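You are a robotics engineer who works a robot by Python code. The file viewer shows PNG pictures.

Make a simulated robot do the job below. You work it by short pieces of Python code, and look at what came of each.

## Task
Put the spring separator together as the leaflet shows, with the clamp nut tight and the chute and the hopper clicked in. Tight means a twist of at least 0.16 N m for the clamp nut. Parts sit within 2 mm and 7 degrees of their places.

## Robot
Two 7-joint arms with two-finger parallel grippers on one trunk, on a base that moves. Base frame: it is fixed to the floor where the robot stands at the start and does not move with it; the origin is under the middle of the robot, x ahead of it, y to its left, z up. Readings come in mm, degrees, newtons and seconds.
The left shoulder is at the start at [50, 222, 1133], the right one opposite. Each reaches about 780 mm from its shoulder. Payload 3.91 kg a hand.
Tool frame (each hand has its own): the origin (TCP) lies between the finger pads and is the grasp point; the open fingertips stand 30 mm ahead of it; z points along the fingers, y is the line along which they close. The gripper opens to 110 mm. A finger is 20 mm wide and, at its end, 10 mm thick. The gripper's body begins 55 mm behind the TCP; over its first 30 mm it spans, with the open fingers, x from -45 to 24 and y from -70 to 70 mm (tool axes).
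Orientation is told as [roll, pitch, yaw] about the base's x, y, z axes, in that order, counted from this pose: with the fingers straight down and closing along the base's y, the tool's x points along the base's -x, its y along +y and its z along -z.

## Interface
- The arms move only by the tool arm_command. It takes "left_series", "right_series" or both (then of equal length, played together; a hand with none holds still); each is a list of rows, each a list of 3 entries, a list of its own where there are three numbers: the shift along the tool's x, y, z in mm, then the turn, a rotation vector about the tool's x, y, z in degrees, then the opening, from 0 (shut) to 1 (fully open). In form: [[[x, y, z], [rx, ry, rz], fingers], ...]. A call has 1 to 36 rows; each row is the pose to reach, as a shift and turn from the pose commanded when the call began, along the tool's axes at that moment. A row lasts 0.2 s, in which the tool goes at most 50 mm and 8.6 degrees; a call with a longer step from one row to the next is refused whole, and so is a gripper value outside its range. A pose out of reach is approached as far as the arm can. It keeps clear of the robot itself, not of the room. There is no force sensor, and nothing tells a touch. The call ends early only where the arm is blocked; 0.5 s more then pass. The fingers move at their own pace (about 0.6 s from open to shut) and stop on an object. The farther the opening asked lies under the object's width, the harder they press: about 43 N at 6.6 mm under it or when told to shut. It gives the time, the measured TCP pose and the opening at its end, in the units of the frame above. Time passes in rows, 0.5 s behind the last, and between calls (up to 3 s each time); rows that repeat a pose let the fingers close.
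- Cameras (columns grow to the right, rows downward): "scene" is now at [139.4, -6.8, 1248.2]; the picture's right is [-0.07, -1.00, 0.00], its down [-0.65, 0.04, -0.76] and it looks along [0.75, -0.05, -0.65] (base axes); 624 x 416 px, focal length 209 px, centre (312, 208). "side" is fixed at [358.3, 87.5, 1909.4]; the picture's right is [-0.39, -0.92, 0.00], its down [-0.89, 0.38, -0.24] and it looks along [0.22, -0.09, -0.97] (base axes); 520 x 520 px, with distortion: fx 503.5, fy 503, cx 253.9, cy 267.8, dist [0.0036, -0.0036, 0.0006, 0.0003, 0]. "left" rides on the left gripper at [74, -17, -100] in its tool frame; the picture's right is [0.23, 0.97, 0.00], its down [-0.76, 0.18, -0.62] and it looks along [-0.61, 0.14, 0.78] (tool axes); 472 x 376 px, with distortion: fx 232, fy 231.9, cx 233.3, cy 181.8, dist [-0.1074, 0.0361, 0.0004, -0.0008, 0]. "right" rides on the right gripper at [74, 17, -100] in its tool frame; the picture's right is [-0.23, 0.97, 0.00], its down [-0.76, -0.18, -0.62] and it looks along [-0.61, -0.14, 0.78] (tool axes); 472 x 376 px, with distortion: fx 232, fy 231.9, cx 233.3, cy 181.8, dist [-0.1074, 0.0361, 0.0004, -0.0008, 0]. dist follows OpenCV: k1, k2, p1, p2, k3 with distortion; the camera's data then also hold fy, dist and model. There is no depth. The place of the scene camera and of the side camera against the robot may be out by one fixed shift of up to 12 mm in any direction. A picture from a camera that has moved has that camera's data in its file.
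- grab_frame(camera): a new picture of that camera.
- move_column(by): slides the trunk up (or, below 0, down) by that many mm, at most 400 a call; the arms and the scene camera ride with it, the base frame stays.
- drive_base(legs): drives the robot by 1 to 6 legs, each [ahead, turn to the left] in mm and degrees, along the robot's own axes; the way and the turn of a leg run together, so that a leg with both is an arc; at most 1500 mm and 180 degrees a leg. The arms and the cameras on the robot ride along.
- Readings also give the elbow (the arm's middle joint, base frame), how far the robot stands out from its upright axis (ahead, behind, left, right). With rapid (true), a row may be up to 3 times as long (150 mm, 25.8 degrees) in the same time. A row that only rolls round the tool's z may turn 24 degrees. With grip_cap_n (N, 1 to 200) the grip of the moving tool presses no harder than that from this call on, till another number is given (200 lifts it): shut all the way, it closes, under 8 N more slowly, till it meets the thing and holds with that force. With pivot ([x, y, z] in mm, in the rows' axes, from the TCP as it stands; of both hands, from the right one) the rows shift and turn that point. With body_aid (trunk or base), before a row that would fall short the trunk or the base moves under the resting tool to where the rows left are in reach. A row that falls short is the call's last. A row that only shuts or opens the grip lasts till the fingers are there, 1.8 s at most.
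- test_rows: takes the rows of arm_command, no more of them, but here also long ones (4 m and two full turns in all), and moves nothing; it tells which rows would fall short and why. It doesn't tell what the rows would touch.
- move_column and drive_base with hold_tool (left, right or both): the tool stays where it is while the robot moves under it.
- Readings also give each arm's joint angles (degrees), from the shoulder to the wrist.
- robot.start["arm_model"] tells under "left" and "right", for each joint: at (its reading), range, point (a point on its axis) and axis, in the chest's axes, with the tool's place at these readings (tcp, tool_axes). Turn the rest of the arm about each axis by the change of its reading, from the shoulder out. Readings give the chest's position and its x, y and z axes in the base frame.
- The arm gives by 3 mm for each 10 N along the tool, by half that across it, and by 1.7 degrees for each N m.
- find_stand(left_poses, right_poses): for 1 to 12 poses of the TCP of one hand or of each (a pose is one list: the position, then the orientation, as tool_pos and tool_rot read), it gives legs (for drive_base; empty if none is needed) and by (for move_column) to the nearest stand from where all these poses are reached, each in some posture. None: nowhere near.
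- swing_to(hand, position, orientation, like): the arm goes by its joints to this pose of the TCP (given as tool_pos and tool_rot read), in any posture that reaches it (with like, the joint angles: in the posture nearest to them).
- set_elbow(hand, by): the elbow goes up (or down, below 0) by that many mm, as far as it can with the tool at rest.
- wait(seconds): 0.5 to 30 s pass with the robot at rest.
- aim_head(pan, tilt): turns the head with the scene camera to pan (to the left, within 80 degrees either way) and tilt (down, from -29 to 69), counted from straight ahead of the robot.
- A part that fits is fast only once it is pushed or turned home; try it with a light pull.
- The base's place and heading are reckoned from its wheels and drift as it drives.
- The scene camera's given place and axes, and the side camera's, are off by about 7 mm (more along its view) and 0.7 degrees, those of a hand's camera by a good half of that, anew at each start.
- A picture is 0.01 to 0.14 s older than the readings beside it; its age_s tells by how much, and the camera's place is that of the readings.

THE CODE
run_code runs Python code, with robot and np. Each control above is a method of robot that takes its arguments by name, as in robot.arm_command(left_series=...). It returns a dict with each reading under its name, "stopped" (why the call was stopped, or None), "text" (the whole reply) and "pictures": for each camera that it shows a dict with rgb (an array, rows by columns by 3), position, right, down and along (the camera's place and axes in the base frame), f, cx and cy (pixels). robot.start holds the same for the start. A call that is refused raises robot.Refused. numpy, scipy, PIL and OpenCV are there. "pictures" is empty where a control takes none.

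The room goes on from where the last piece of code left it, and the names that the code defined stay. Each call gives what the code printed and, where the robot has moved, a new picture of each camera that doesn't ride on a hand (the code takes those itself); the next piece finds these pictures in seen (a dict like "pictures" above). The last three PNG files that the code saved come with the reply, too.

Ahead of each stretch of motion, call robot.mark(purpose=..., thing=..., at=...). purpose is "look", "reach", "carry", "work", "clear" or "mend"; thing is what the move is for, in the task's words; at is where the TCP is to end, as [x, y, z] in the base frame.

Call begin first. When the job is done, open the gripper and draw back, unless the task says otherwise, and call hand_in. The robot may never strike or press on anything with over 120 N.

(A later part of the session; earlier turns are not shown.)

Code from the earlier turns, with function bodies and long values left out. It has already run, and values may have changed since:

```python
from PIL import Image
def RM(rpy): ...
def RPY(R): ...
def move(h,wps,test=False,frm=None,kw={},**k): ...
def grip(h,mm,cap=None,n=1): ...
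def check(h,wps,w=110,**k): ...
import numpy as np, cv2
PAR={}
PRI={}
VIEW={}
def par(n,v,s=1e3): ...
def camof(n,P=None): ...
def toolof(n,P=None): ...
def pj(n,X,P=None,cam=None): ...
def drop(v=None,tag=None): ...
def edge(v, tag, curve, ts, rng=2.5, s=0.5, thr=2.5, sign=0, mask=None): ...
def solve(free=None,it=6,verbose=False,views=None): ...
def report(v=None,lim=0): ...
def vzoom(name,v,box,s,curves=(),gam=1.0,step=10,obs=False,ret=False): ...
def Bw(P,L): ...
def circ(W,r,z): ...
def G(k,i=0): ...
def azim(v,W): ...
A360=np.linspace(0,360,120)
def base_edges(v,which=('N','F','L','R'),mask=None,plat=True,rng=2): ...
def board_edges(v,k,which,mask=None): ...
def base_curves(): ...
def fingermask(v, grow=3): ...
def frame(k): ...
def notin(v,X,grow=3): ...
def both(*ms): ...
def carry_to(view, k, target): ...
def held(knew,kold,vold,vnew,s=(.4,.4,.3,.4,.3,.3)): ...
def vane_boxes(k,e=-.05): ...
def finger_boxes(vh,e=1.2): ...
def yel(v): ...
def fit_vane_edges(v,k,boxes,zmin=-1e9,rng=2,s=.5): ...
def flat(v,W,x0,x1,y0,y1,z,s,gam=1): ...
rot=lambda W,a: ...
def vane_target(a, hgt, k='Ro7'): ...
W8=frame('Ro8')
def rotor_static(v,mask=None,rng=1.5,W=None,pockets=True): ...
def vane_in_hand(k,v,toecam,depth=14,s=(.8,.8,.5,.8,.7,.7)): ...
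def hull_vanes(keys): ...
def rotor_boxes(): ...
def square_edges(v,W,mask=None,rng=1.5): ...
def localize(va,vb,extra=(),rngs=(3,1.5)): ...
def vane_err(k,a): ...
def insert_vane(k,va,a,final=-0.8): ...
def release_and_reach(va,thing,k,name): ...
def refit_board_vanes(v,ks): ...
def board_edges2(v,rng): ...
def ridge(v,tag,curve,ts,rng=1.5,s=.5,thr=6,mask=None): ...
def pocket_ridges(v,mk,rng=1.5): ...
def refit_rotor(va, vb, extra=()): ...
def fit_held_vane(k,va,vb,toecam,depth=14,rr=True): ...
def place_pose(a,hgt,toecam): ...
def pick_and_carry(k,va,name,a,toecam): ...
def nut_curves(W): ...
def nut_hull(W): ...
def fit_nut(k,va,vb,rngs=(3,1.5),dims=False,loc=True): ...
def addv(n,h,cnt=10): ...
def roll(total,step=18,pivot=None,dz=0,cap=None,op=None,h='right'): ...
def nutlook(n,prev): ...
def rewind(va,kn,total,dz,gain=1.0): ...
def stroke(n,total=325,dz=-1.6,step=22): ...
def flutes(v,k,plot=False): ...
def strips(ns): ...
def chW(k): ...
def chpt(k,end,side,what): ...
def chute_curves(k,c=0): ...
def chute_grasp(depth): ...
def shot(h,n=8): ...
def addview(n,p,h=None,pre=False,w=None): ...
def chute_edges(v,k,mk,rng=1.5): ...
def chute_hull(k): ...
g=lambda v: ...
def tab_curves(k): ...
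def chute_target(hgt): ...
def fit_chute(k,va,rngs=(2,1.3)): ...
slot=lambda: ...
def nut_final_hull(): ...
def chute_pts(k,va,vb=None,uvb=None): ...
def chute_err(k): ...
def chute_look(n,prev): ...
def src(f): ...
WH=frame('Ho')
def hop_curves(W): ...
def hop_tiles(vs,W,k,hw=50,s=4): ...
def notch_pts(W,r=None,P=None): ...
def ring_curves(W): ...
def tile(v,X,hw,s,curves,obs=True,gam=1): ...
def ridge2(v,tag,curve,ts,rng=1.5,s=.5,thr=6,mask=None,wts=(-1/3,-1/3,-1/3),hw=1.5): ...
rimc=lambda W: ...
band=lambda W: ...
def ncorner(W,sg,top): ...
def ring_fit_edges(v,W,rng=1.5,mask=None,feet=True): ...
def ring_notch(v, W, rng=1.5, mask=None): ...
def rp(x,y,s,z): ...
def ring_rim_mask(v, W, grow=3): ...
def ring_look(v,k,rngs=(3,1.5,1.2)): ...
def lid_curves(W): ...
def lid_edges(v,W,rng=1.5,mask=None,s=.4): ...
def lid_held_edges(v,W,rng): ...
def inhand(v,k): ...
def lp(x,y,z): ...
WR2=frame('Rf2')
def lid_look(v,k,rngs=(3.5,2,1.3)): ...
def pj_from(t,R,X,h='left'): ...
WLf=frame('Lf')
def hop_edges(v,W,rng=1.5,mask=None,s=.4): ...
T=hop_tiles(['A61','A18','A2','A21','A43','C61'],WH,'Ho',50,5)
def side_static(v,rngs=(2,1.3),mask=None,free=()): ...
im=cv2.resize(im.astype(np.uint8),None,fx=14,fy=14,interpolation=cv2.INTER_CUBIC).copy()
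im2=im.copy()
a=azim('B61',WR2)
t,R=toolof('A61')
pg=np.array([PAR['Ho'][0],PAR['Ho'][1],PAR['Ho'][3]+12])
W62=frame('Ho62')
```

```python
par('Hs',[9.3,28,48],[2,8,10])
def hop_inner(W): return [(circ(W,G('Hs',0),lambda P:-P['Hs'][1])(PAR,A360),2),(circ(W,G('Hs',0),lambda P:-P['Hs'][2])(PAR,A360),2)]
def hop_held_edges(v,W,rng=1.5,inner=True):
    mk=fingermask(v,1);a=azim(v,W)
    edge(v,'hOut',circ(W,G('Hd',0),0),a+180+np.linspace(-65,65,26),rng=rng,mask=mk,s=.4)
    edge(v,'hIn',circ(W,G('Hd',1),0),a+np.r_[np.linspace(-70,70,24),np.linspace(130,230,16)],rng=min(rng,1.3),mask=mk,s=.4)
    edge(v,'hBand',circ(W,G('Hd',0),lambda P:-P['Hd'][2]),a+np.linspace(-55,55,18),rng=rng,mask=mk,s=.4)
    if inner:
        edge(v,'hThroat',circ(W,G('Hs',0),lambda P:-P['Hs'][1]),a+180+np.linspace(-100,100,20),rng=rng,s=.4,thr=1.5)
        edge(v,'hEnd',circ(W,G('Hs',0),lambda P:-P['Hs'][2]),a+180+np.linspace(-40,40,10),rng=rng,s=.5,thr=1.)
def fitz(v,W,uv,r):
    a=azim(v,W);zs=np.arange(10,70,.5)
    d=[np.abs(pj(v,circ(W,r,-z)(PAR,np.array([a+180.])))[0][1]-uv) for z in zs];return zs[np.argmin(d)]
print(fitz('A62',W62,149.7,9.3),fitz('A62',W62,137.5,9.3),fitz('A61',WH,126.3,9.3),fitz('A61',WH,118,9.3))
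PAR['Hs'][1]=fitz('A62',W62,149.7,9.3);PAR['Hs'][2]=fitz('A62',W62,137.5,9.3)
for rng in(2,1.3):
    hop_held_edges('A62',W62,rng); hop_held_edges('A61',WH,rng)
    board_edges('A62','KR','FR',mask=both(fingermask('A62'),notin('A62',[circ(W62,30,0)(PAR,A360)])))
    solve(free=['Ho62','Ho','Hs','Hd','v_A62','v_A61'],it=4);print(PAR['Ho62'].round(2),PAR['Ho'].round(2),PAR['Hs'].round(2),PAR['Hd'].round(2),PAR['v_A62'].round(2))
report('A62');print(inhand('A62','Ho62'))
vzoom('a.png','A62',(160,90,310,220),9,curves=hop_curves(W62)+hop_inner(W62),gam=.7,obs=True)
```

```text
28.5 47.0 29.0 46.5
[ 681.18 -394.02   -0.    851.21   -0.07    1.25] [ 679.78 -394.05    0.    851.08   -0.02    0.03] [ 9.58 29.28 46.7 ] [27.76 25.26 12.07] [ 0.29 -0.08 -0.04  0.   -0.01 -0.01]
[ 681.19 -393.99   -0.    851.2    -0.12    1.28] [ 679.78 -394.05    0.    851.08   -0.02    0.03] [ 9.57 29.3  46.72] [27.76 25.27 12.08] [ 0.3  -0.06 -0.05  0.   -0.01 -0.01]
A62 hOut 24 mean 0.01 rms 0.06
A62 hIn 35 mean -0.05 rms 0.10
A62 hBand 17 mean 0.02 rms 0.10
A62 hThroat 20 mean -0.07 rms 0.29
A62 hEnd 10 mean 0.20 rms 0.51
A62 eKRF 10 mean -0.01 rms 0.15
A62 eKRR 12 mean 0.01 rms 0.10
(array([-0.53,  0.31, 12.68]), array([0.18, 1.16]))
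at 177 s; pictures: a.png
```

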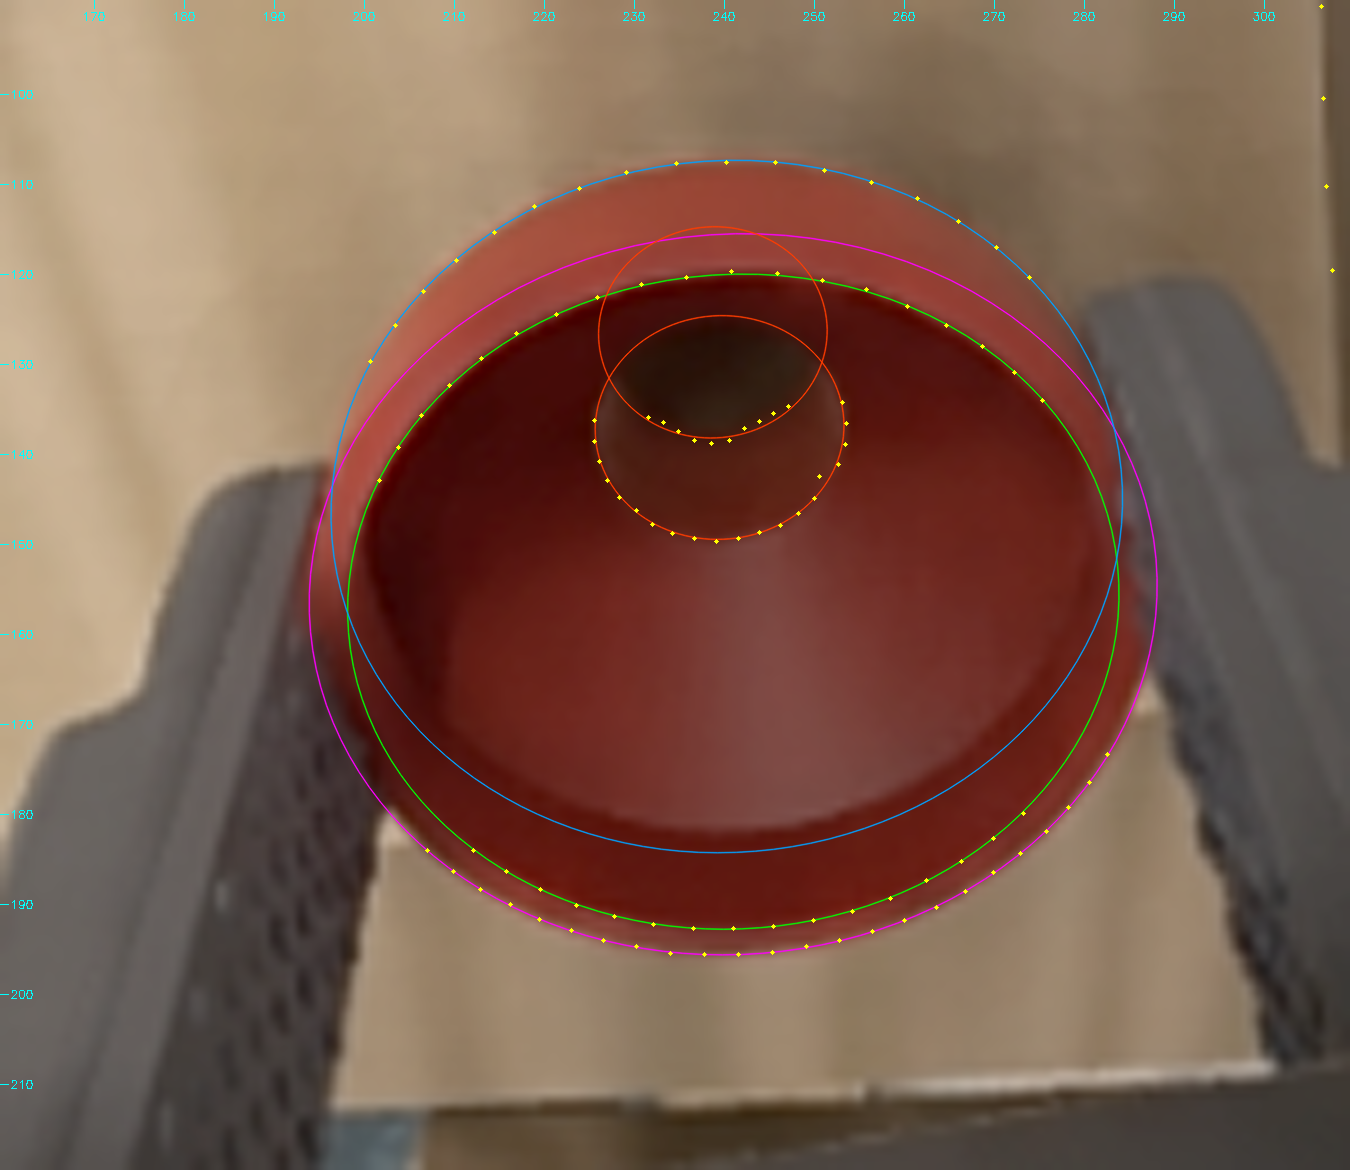

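```python
t,R=toolof('A62');print(t.round(1))
Rv=RM((0,0,-86)); off=Rv@np.array([-.5,0,12.7])   # hopper top centre relative to the TCP
def hp(x,y,z): return np.array([x,y,z])-off
wps=[(t+[0,0,24],Rv,0,12),(hp(655,-230,975),Rv,0),(hp(625,-20,1012),Rv,0),(hp(618,62.5,1012),Rv,0),(hp(618,62.5,999),Rv,0,8)]
check('right',wps)
robot.mark(purpose='carry',thing='hopper',at=[float(x) for x in hp(618,62.5,975).round(1)])
r=move('right',wps,frm=(t,R))
addview('A63',shot('right',12)); addview('B63',shot('left',12))
held('Ho63','Ho62','A62','A63'); W63=frame('Ho63'); PRI['Ho63'][1][4:]=1.2; print(PAR['Ho63'].round(2))
vzoom('a.png','A63',(100,0,380,230),5,curves=hop_curves(W63)+hop_inner(W63)+lid_curves(WLf)[:1]+base_curves()[:1],gam=.8)
vzoom('b.png','B63',(180,0,300,100),12,curves=[],gam=.8)
```

```text
[ 680.9 -393.5  863.9]
[ 680. -394.  871.] [ -0.   0. -86.] zmin 841.0 leaf 63.0 [ 85.  64. -97.  86. -91.  79. -72.] [ 412. -483. 1118.]
[ 680. -392.  882.] [ -0.   0. -86.] zmin 852.0 leaf 69.0 [ 87.  64. -97.  87. -91.  80. -71.] [ 411. -484. 1121.]
[ 678. -378.  897.] [  0.   0. -86.] zmin 867.0 leaf 80.0 [ 88.  64. -96.  89. -91.  82. -68.] [ 413. -483. 1126.]
[ 673. -346.  917.] [  0.   0. -86.] zmin 887.0 leaf 97.0 [ 90.  62. -95.  94. -90.  85. -62.] [ 419. -480. 1132.]
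[ 668. -314.  936.] [  0.   0. -86.] zmin 906.0 leaf 114.0 [ 92.  60. -94.  98. -89.  88. -56.] [ 428. -474. 1138.]
[ 663. -283.  955.] [  0.   0. -86.] zmin 925.0 leaf 131.0 [ 94.  57. -93. 101. -88.  90. -51.] [ 440. -465. 1145.]
[ 658. -251.  975.] [  0.   0. -86.] zmin 945.0 leaf 148.0 [ 96.  54. -92. 103. -86.  92. -45.] [ 454. -454. 1153.]
[ 653. -217.  989.] [  0.   0. -86.] zmin 959.0 leaf 163.0 [ 98.  50. -91. 104. -84.  93. -40.] [ 469. -439. 1160.]
[ 648. -181.  996.] [  0.   0. -86.] zmin 966.0 leaf 174.0 [ 98.  45. -91. 104. -83.  94. -34.] [ 487. -420. 1166.]
[ 643. -144. 1003.] [  0.   0. -86.] zmin 973.0 leaf 186.0 [ 99.  39. -90. 104. -82.  94. -29.] [ 504. -397. 1171.]
[ 638. -108. 1009.] [  0.   0. -86.] zmin 979.0 leaf 197.0 [100.  33. -90. 102. -81.  94. -24.] [ 520. -370. 1177.]
[ 632.  -71. 1016.] [  0.   0. -86.] zmin 986.0 leaf 208.0 [100.  27. -89. 100. -80.  94. -20.] [ 533. -341. 1183.]
[ 627.  -35. 1022.] [  0.   0. -86.] zmin 992.0 leaf 220.0 [101.  20. -89.  97. -79.  94. -17.] [ 544. -310. 1189.]
[ 623.    3. 1025.] [  0.   0. -86.] zmin 995.0 leaf 228.0 [102.  14. -88.  93. -79.  94. -15.] [ 551. -276. 1192.]
[ 620.   40. 1025.] [  0.   0. -86.] zmin 995.0 leaf 235.0 [102.   7. -88.  87. -79.  93. -13.] [ 555. -241. 1194.]
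[ 618.   61. 1021.] [  0.   0. -86.] zmin 991.0 leaf 237.0 [101.   3. -89.  84. -79.  93. -13.] [ 555. -220. 1192.]
[ 618.   63. 1014.] [  0.   0. -86.] zmin 984.0 leaf 233.0 [101.   3. -89.  84. -79.  92. -12.] [ 556. -218. 1189.]
[ 618.   63. 1012.] [  0.   0. -86.] zmin 982.0 leaf 232.0 [101.   3. -89.  84. -80.  92. -12.] [ 556. -219. 1188.]
right rows 18 stopped None t 181.0 [615.2, 64.9, 1010.9] [0.1, -0.2, -85.9] w 52.7 err [-2.8  1.9 -0.8] q [101.6, 2.6, -89.9, 84.4, -78.7, 91.9, -12.0]
[616.02  64.31  -0.18 998.66  -0.46   1.04]
at 181 s; pictures: scene, side, a.png, b.png
```

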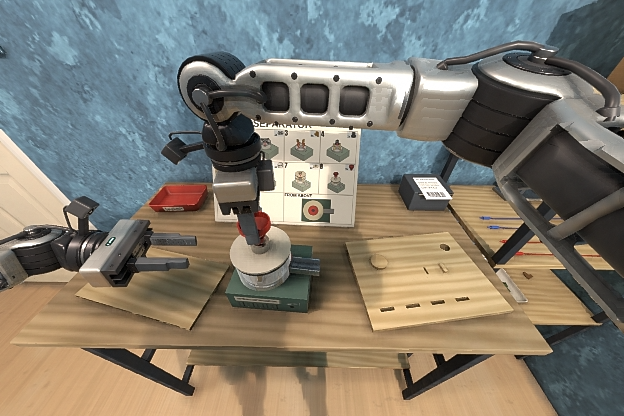

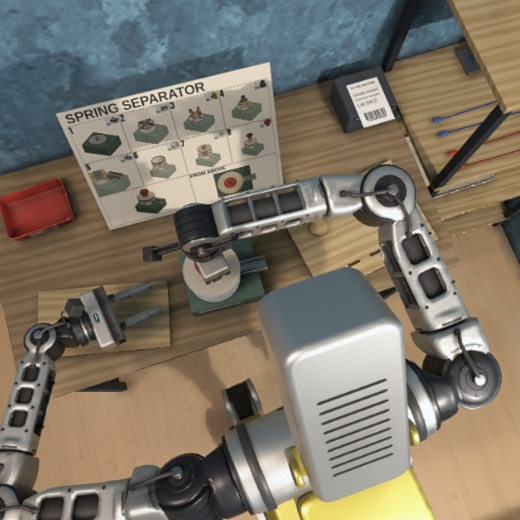

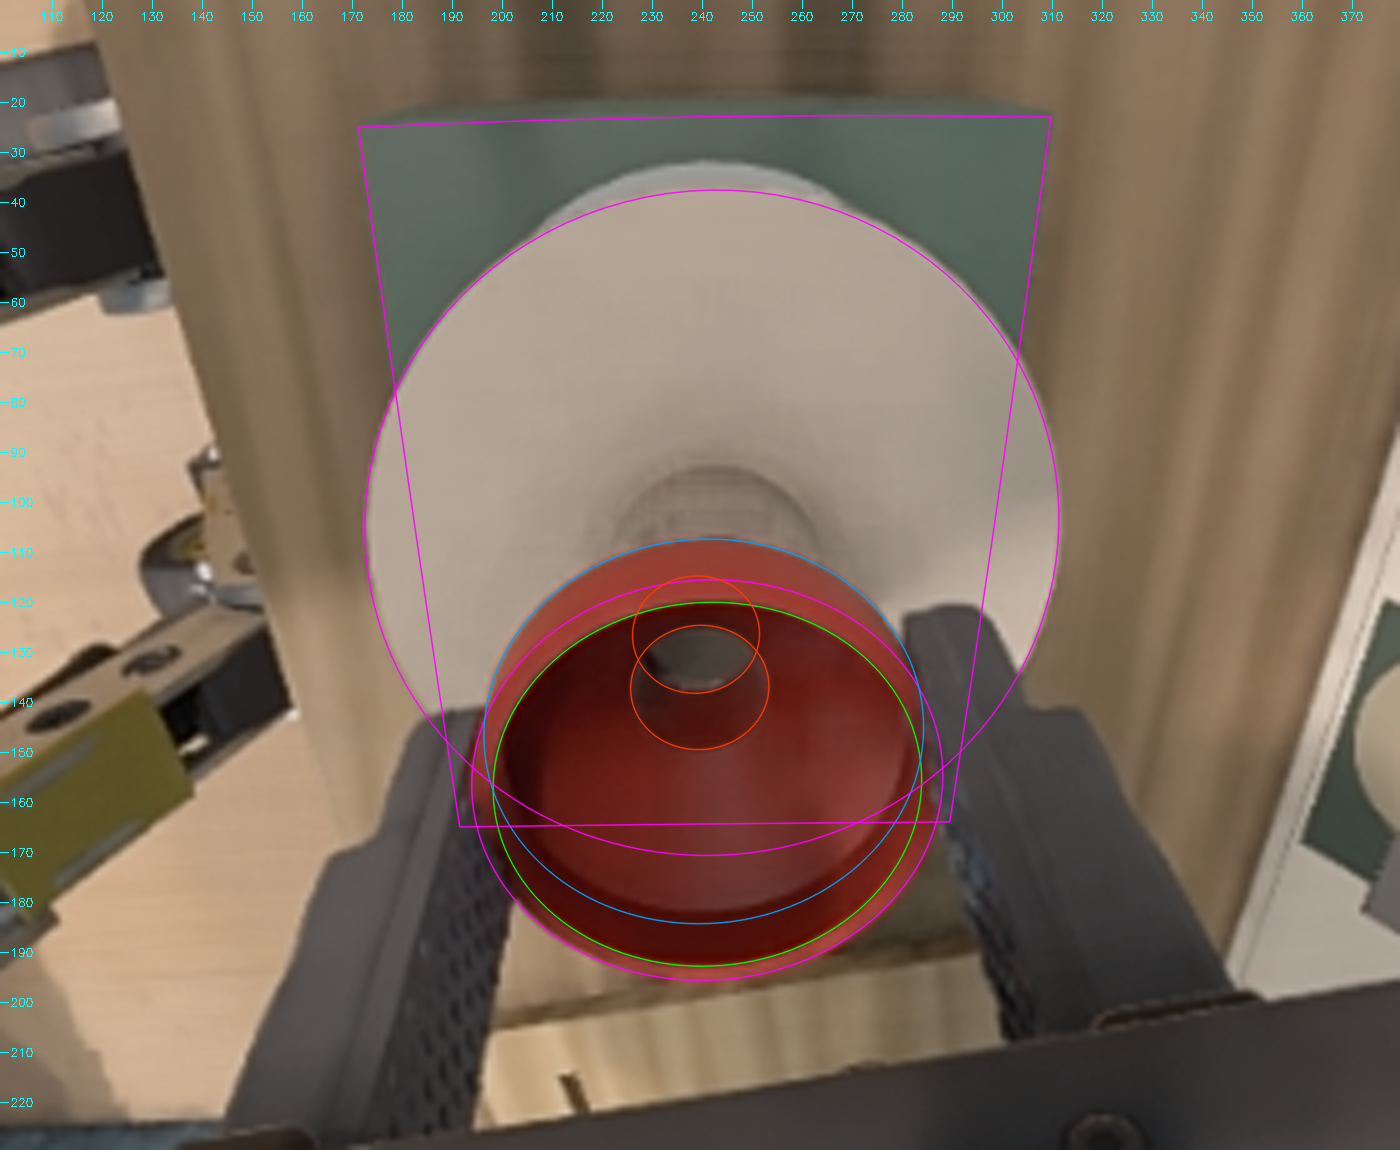

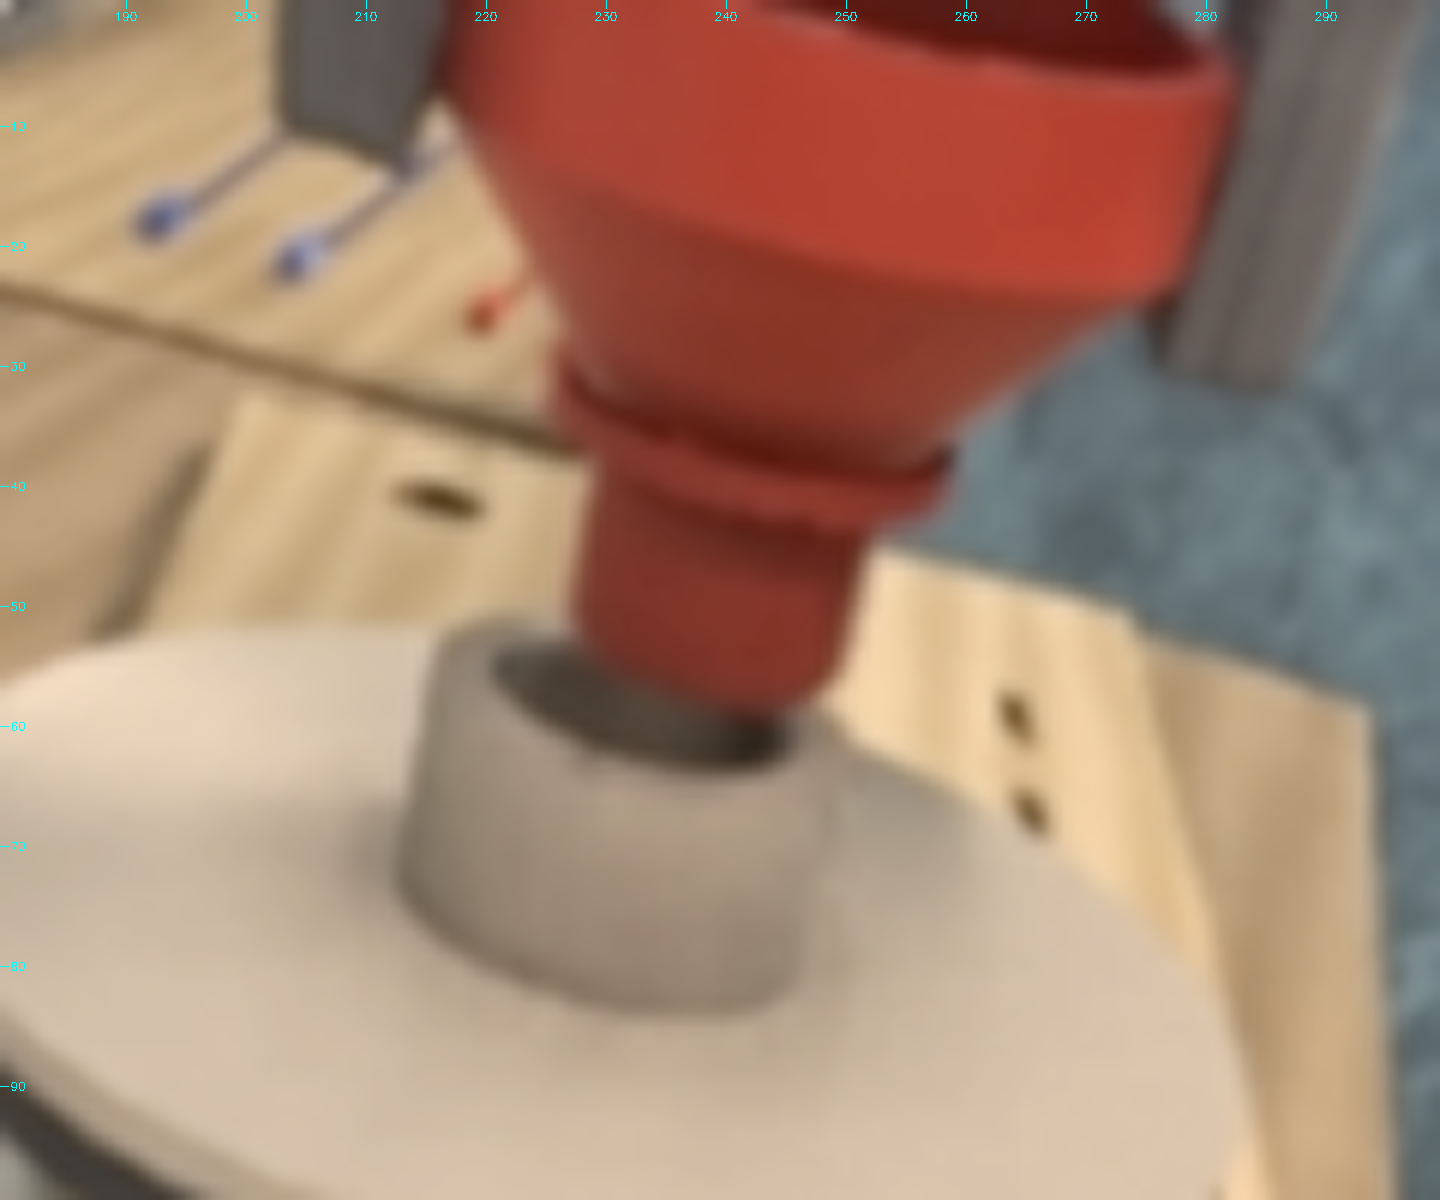

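```python
par('Hp',[11.2,15.5,33,29,47.5],[2,2,5,5,5])
def hop_side_curves(W):
    return [(circ(W,G('Hp',0),lambda P:-P['Hp'][4])(PAR,A360),0),(circ(W,G('Hp',1),lambda P:-P['Hp'][2])(PAR,A360),1),(circ(W,G('Hp',1),lambda P:-P['Hp'][3])(PAR,A360),3)]+hop_curves(W)
def silh(v,W,rf,z0,z1,sg):
    a=np.radians(azim(v,W)); c=camof(v); 
    cpos=c[0] if isinstance(c,tuple) else c['t']
    d=np.linalg.norm((np.array(cpos)-W(PAR,[[0,0,0]])[0])[:2]); an=a+sg*np.arccos(rf(PAR)/d)
    return lambda P,t:W(P,np.c_[np.full(len(t),rf(P)*np.cos(an)),np.full(len(t),rf(P)*np.sin(an)),z0(P)*(1-t)+z1(P)*t])
print(camof('B63'))
def hop_hull(W): return [np.vstack([circ(W,28,0)(PAR,A360),circ(W,28,-12)(PAR,A360),circ(W,16,-33)(PAR,A360)]),np.vstack([circ(W,11.5,-33)(PAR,A360),circ(W,11.5,-48)(PAR,A360)])]
def lid_side(v,W,rng,mk,Wl=None):
    Wl=Wl or WLf
    base_edges(v,'NFL',plat=False,mask=both(mk,notin(v,[np.vstack([circ(Wl,59,0)(PAR,A360),circ(WR2,57,-61)(PAR,A360)])],2)),rng=rng)
    a=azim(v,Wl)
    edge(v,'lDisc',circ(Wl,G('Ld',0),0),a+np.r_[np.linspace(-150,-95,14),np.linspace(-70,70,24),np.linspace(95,150,14)],rng=rng,mask=mk,s=.4,thr=1.5)
    edge(v,'lHubB',circ(Wl,G('Ld',1),0),a+np.linspace(-60,60,14),rng=rng,mask=mk,s=.6)
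    edge(v,'lHole',circ(Wl,G('Ld',3),G('Ld',2)),a+np.linspace(-110,110,20),rng=rng,mask=mk,s=.5)
    edge(v,'lUnder',circ(Wl,G('Ld',0),lambda P:-P['Ld'][4]),a+np.linspace(-60,60,24),rng=rng,mask=mk,s=.4)
def hop_side(v,W,rng,spout=True):
    a=azim(v,W)
    if spout:
        hubm=notin(v,[np.vstack([circ(WLf,12,17.4)(PAR,A360),circ(WLf,12,0)(PAR,A360)])],0)
        edge(v,'sEnd',circ(W,G('Hp',0),lambda P:-P['Hp'][4]),a+np.linspace(-50,50,12),rng=rng,s=.5,mask=lambda q:np.full(len(q),W(PAR,[[0,0,-PAR['Hp'][4]]])[0][2]>946))
        for sg in(1,-1): edge(v,f'sSil{sg}',silh(v,W,G('Hp',0),lambda P:-P['Hp'][2]-5,lambda P:-P['Hp'][4]+3,sg),np.linspace(0,1,6),rng=rng,s=.4,mask=hubm)
    edge(v,'cBot',circ(W,G('Hp',1),lambda P:-P['Hp'][2]),a+np.linspace(-70,70,16),rng=min(rng,1.5),s=.5,thr=1.5)
    edge(v,'cTop',circ(W,G('Hp',1),lambda P:-P['Hp'][3]),a+np.linspace(-60,60,14),rng=min(rng,1.5),s=.5,thr=1.5)
    edge(v,'hBand',circ(W,G('Hd',0),lambda P:-P['Hd'][2]),a+np.linspace(-55,55,18),rng=rng,s=.5,thr=1.)
    edge(v,'hIn',circ(W,G('Hd',1),0),a+np.linspace(-60,60,18),rng=rng,s=.5)
def top_static(v,W,rng,Wl=None):
    Wl=Wl or WLf
    mk=both(fingermask(v,2),notin(v,hop_hull(W),2))
    edge(v,'lDisc',circ(Wl,G('Ld',0),0),azim(v,Wl)+np.r_[np.linspace(-125,-35,24),np.linspace(35,125,24)],rng=rng,mask=mk,s=.4)
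    base_edges(v,'NF',plat=False,mask=both(mk,notin(v,[circ(Wl,59,0)(PAR,A360)],2)),rng=rng)
    edge(v,'foot',circ(WR2,G('Rid',0),lambda P:-P['Rid'][2]),azim(v,WR2)+np.linspace(-30,30,14),rng=rng,mask=both(mk,notin(v,[circ(Wl,58.3,0)(PAR,A360)],1)),s=.5)
for rng in(2,1.3):
    top_static('A63',W63,rng); hop_held_edges('A63',W63,rng); drop('A63','hEnd')
    lid_side('B63',W63,rng,both(fingermask('B63'),notin('B63',hop_hull(W63),1)))
    solve(free=['v_A63','v_B63','Ho63','Lf'],it=3)
print(PAR['Ho63'].round(2),PAR['Lf'].round(2),PAR['v_A63'].round(2),PAR['v_B63'].round(2),inhand('A63','Ho63'))
vzoom('b.png','B63',(180,0,300,100),12,curves=hop_side_curves(W63)+lid_curves(WLf),gam=.8)
```

```text
(array([ 615.53045632,  296.64136468, 1031.48923902]), array([[-0.97139637, -0.2141925 , -0.10252151],
       [-0.09411445,  0.74364508, -0.66191726],
       [ 0.21801733, -0.63333527, -0.74253275]]))
[615.76  64.05  -0.18 998.9   -0.57   0.95] [618.05  62.69   0.   926.93   0.15  -0.06] [-0.3  -0.35  0.05 -0.04 -0.01 -0.02] [-0.55  0.15 -0.34 -0.    0.01 -0.02] (array([-0.43,  0.36, 12.49]), array([0.25, 1.09]))
at 181 s; pictures: b.png
```

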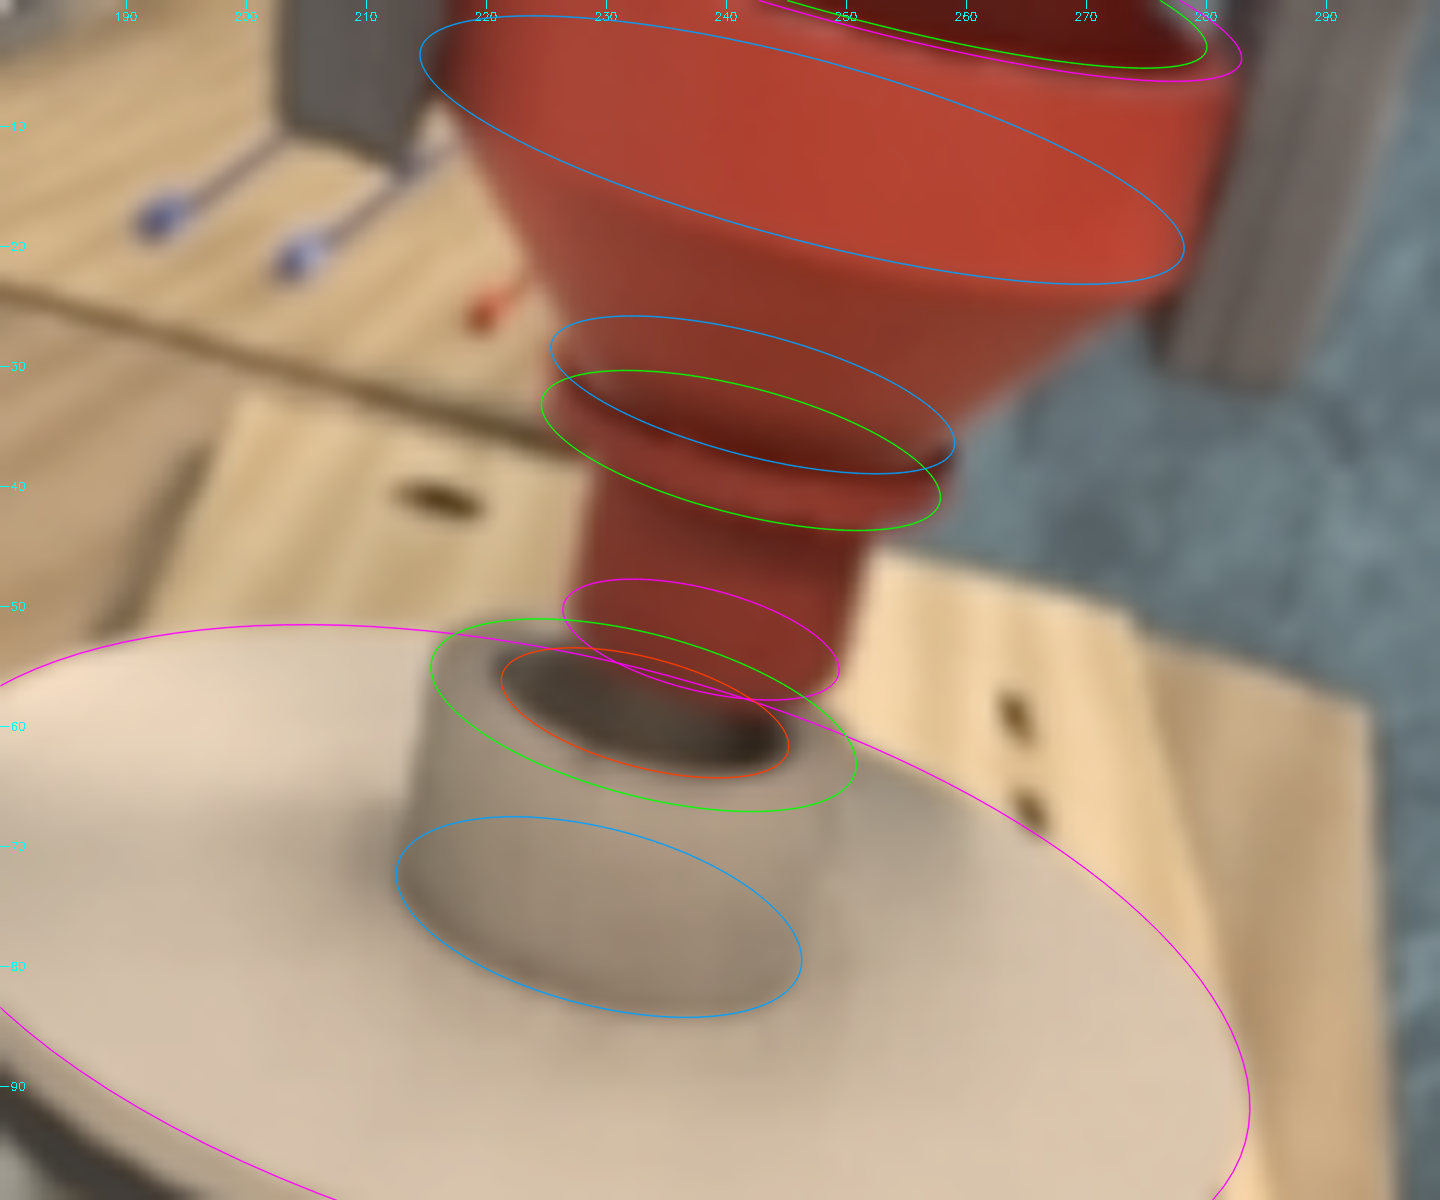

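```python
for rng in(2,1.3):
    hop_side('B63',W63,rng); solve(free=['v_A63','v_B63','Ho63','Lf','Hp'],it=3)
print('Ho',PAR['Ho63'].round(2),'Lf',PAR['Lf'].round(2),'Hp',PAR['Hp'].round(2),inhand('A63','Ho63'))
report('B63');report('A63')
def hop_state(W):
    e=W(PAR,[[0,0,-PAR['Hp'][4]]])[0];c=W(PAR,[[0,0,-PAR['Hp'][2]]])[0];h=WLf(PAR,[[0,0,PAR['Ld'][2]]])[0]
    print('spout end - hub top',(e-h).round(2),' collar underside - hub top',(c-h).round(2))
hop_state(W63)
vzoom('b.png','B63',(180,0,300,100),12,curves=hop_side_curves(W63)+lid_curves(WLf),gam=.8,obs=True)
```

```text
Ho [615.73  64.    -0.18 998.4   -0.7    1.17] Lf [618.05  62.68   0.   926.93   0.14  -0.04] Hp [11.14 15.77 32.06 29.28 47.63] (array([-0.5 ,  0.38, 12.67]), array([0.35, 1.32]))
B63 eBF 11 mean 0.06 rms 0.12
B63 eBL 15 mean 0.01 rms 0.10
B63 lDisc 46 mean -0.00 rms 0.26
B63 lHubB 14 mean -0.25 rms 0.25
B63 lHole 20 mean -0.03 rms 0.44
B63 lUnder 24 mean 0.09 rms 0.23
B63 sEnd 12 mean -0.03 rms 0.30
B63 sSil1 6 mean 0.07 rms 0.10
B63 sSil-1 6 mean 0.07 rms 0.11
B63 cBot 11 mean 0.00 rms 0.31
B63 cTop 14 mean -0.00 rms 0.22
B63 hBand 16 mean -0.15 rms 0.29
B63 hIn 8 mean 0.06 rms 0.14
A63 lDisc 38 mean 0.18 rms 0.27
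A63 eBN 7 mean -0.27 rms 0.29
A63 eBF 6 mean 0.06 rms 0.19
A63 foot 13 mean -0.03 rms 0.11
A63 hOut 24 mean -0.10 rms 0.17
A63 hIn 35 mean 0.02 rms 0.10
A63 hBand 17 mean -0.02 rms 0.19
A63 hThroat 19 mean 0.02 rms 0.24
spout end - hub top [-3.27  0.79  6.41]  collar underside - hub top [-2.95  0.98 21.99]
at 181 s; pictures: b.png
```

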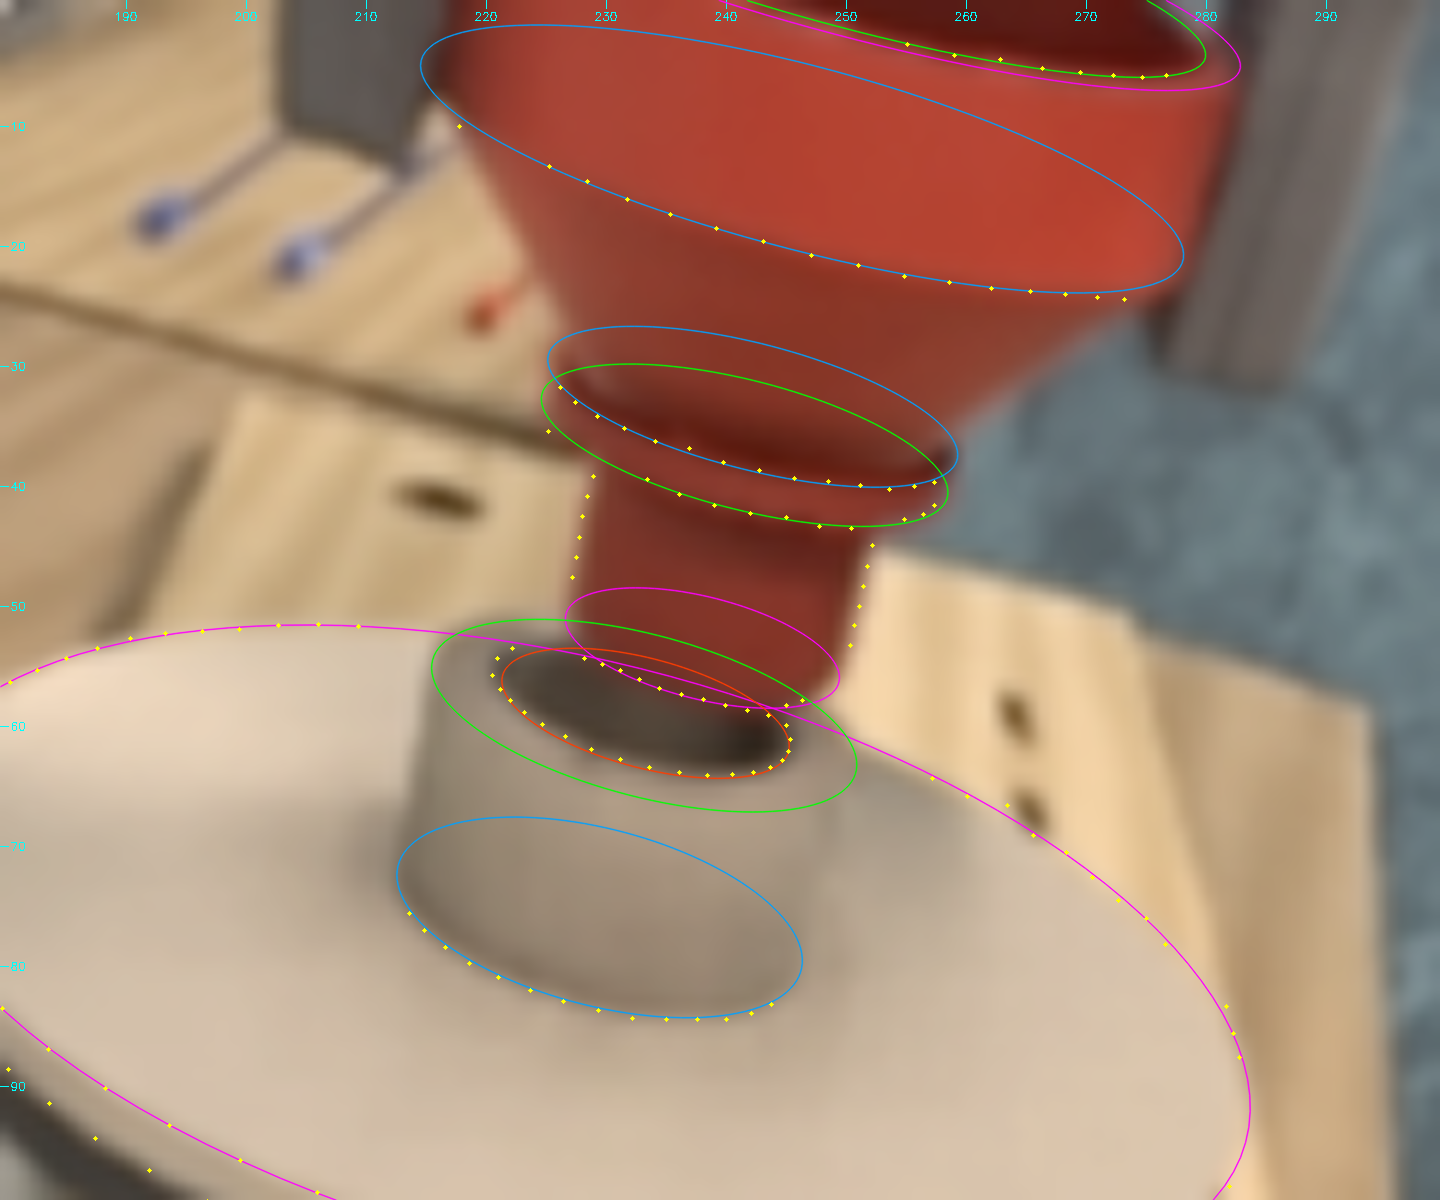

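```python
hx,hy=618.05,62.6
yawH=PAR['Ho63'][2]
T1=carry_to('A63','Ho63',[hx,hy,yawH,993.7])
print(T1[0].round(2),RPY(T1[1]).round(2))
r=move('right',[(*T1,0,3)],frm=toolof('A63'))
def hop_look(n,prev,spout=True,rngs=(2,1.3),k0=None,freeL=()):
    va,vb,k=f'A{n}',f'B{n}',f'Ho{n}'
    addview(va,shot('right',12)); addview(vb,shot('left',12))
    held(k,f'Ho{prev}',f'A{prev}',va); W=frame(k); PRI[k][1][4:]=.6
    for i,rng in enumerate(rngs):
        top_static(va,W,rng+1*(i==0)); hop_held_edges(va,W,rng); drop(va,'hEnd')
        lid_side(vb,W,rng,both(fingermask(vb),notin(vb,hop_hull(W),1)))
        if i: hop_side(vb,W,rng+.3,spout)
        solve(free=['v_'+va,'v_'+vb,k]+list(freeL),it=3)
    hop_side(vb,W,1.3,spout); solve(free=['v_'+va,'v_'+vb,k]+list(freeL),it=3)
    print(k,PAR[k].round(2),'in hand',inhand(va,k),'tool',toolof(va)[0].round(2),RPY(toolof(va)[1]).round(2),'corr',PAR['v_'+va].round(2),PAR['v_'+vb].round(2)); hop_state(W)
    a=vzoom('x',vb,(200,10,280,90),10,curves=hop_side_curves(W)+lid_curves(WLf),gam=.8,obs=True,ret=True); b=vzoom('x',vb,(200,10,280,90),10,gam=.8,ret=True)
    Image.fromarray(np.hstack([a,b])).save('b.png')
    return W
W64=hop_look(64,63)
```

```text
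[ 617.35   62.98 1006.36] [  1.32   0.35 -85.99]
right rows 3 stopped None t 181.9 [618.2, 63.4, 1007.4] [1.3, 0.2, -85.9] w 52.7 err [0.9 0.4 1. ] q [101.3, 3.5, -90.3, 85.8, -80.1, 90.6, -11.7]
Ho64 [618.8   62.08  -0.06 994.08  -0.24  -0.18] in hand (array([-0.56,  0.31, 12.78]), array([0.4 , 1.23])) tool [ 618.14   62.56 1006.85] [  1.39   0.15 -85.9 ] corr [-0.47 -0.04 -0.42 -0.02 -0.07 -0.03] [-0.46  0.23 -0.22  0.01  0.05 -0.01]
spout end - hub top [ 0.91 -0.75  2.08]  collar underside - hub top [ 0.86 -0.69 17.66]
at 182 s; pictures: scene, side, b.png
```

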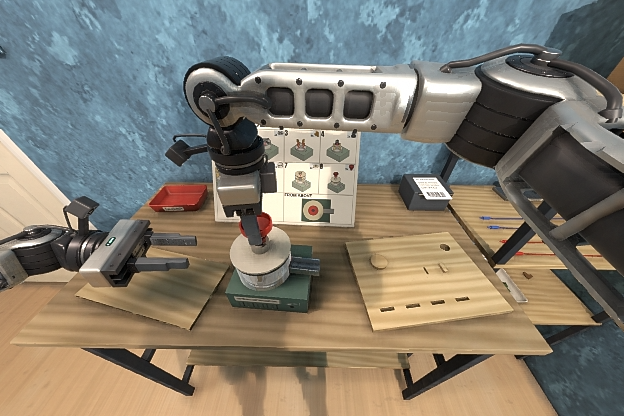

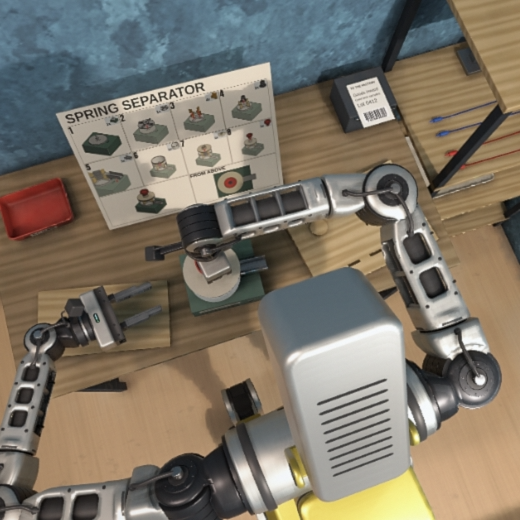

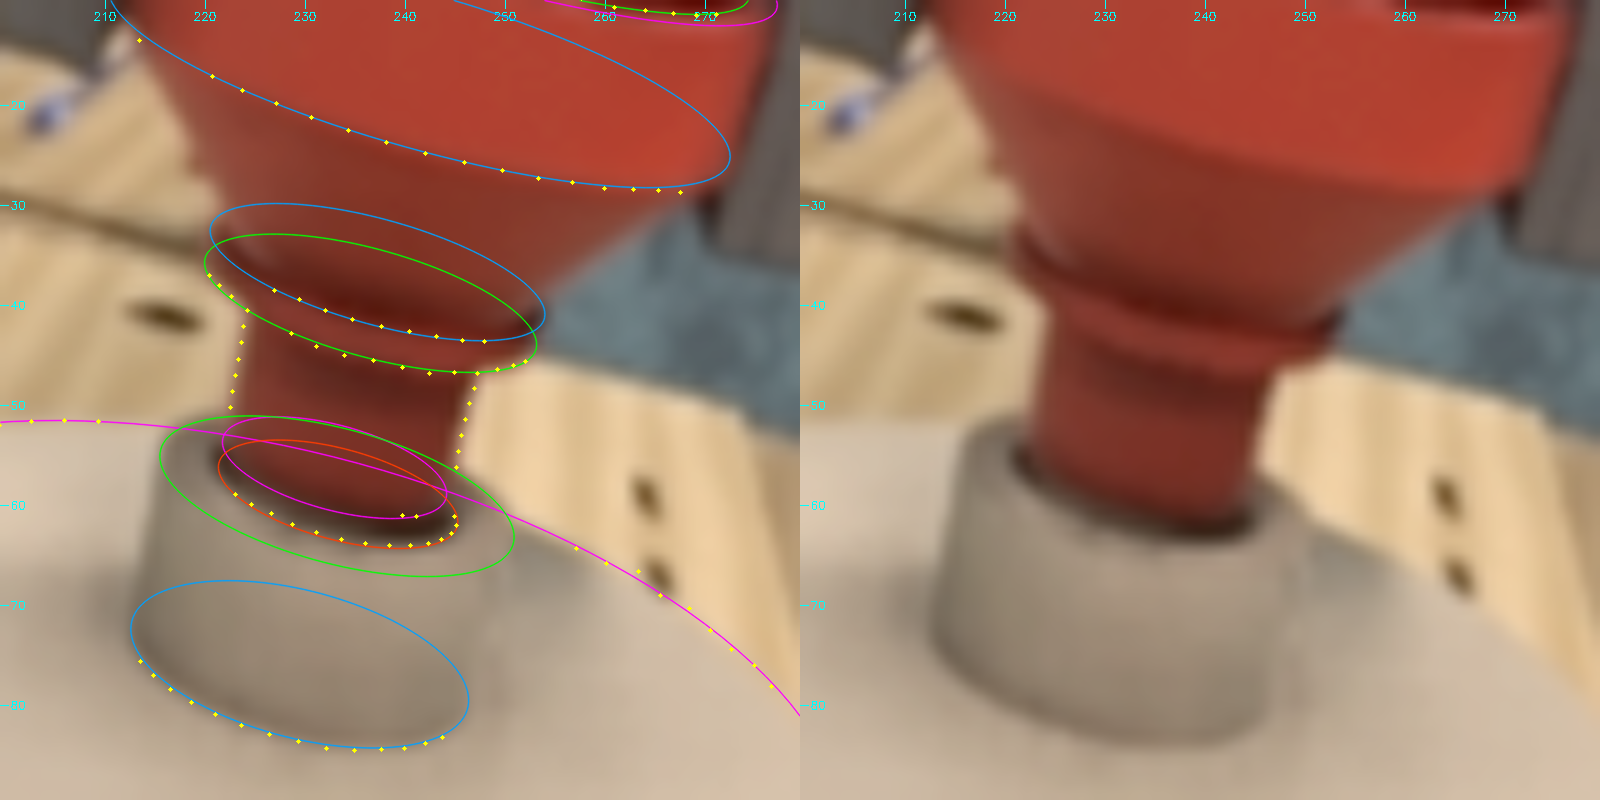

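```python
t,R=toolof('A64');d=np.array([-.65,.6,0])
r=move('right',[(t+d+[0,0,-1],R,0,1.2),(t+d+[0,0,-9.5],R,0,3)],frm=(t,R),rnd=.5)
W65=hop_look(65,64)
```

```text
right rows 6 stopped None t 183.4 [617.4, 64.4, 997.8] [1.4, 0.2, -86.0] w 52.7 err [-0.1  1.2  0.5] q [100.5, 3.4, -91.0, 86.1, -80.8, 89.8, -11.3]
Ho65 [618.03  63.2   -0.15 985.37  -0.21  -0.37] in hand (array([-0.52,  0.34, 12.67]), array([0.38, 1.04])) tool [617.35  63.64 998.03] [  1.4    0.15 -86.03] corr [-0.82 -0.2   0.22 -0.07 -0.03 -0.04] [-0.74  0.54 -0.62 -0.01  0.02 -0.02]
spout end - hub top [ 0.3   0.39 -6.62]  collar underside - hub top [0.2  0.45 8.96]
at 183 s; pictures: scene, side, b.png
```

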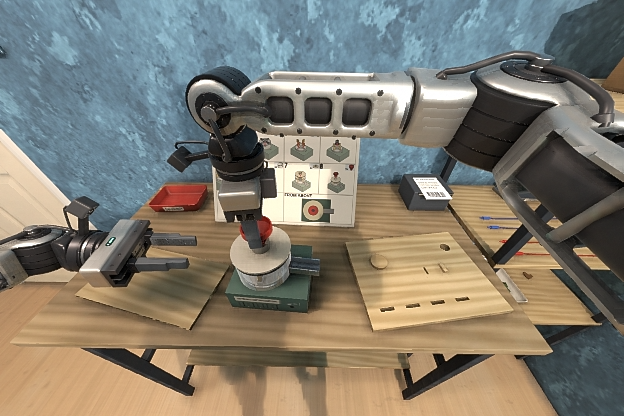

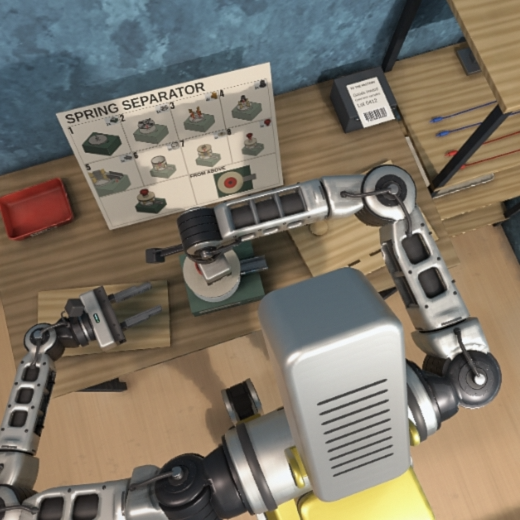

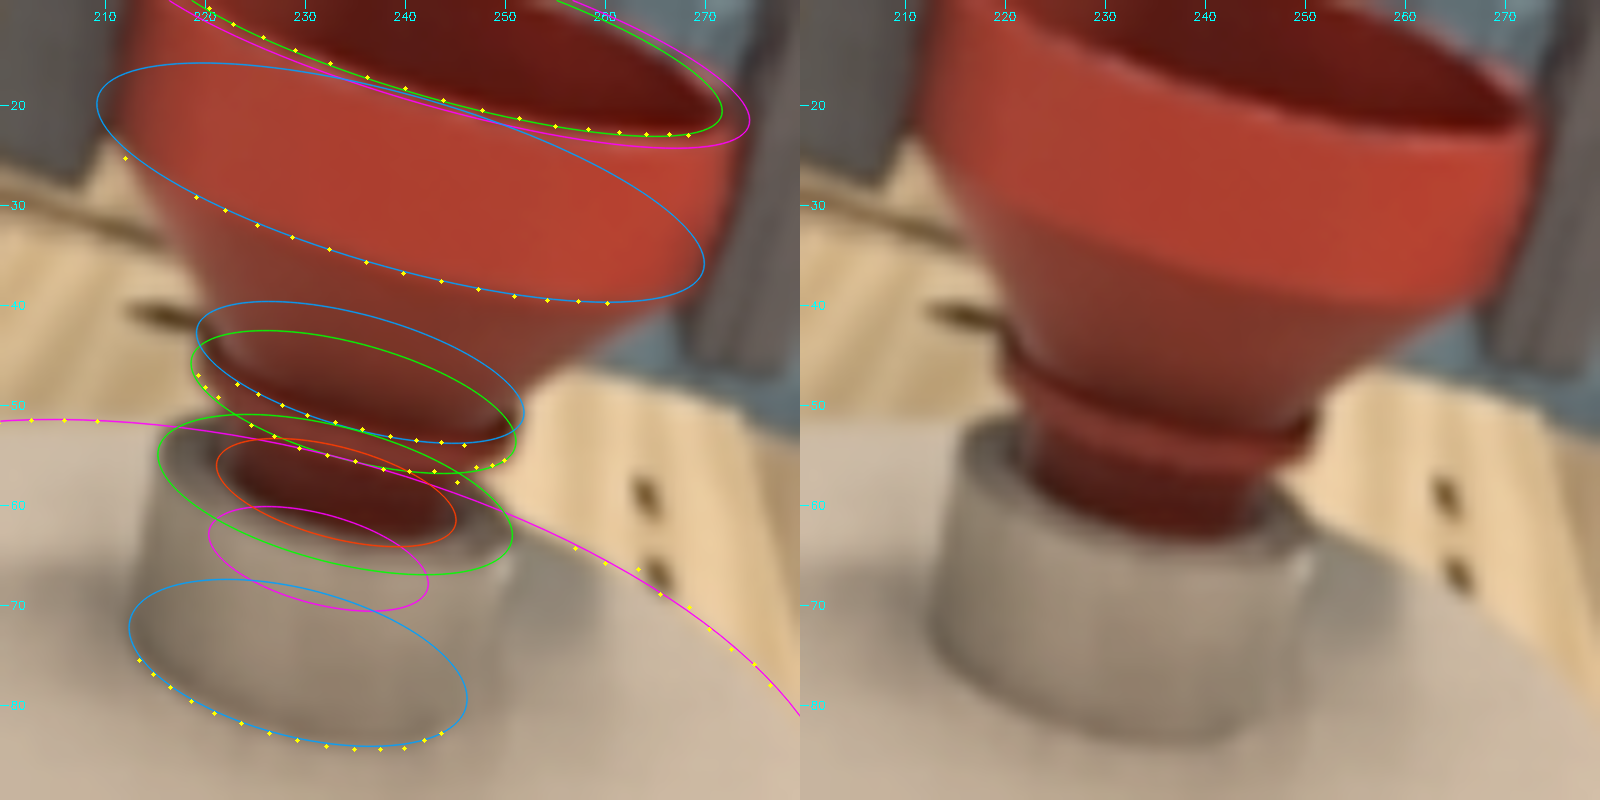

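```python
t,R=toolof('A65');z65=t[2]
robot.mark(purpose='work',thing='hopper',at=[float(t[0]),float(t[1]),float(t[2]-9)])
r=move('right',[(t+[-.1,-.5,-15],R,0,2.5)],frm=(t,R))
zc=z65-15
addview('A66',shot('right',12)); addview('B66',shot('left',12))
Image.fromarray(vzoom('x','B66',(200,10,280,90),10,gam=.8,ret=True)).save('a.png')
W66=hop_look(66,65,spout=False); print('held back by',toolof('A66')[0][2]-zc)
```

```text
right rows 8 stopped None t 185.1 [617.2, 63.8, 988.8] [1.3, 0.3, -86.0] w 52.7 err [-0.   0.7  5.8] q [99.6, 3.4, -91.6, 86.2, -81.6, 89.0, -11.3]
Ho66 [617.98  63.08  -0.16 977.36   0.02  -0.4 ] in hand (array([-0.51,  0.32, 12.63]), array([0.29, 0.99])) tool [617.32  63.48 989.98] [  1.39   0.29 -86.07] corr [-0.42 -0.18  0.45 -0.07 -0.06 -0.04] [ 0.16 -0.4  -0.25 -0.03  0.01  0.02]
spout end - hub top [  0.28   0.47 -14.63]  collar underside - hub top [0.17 0.46 0.95]
held back by 6.9533084454491245
at 185 s; pictures: scene, side, a.png, b.png
```

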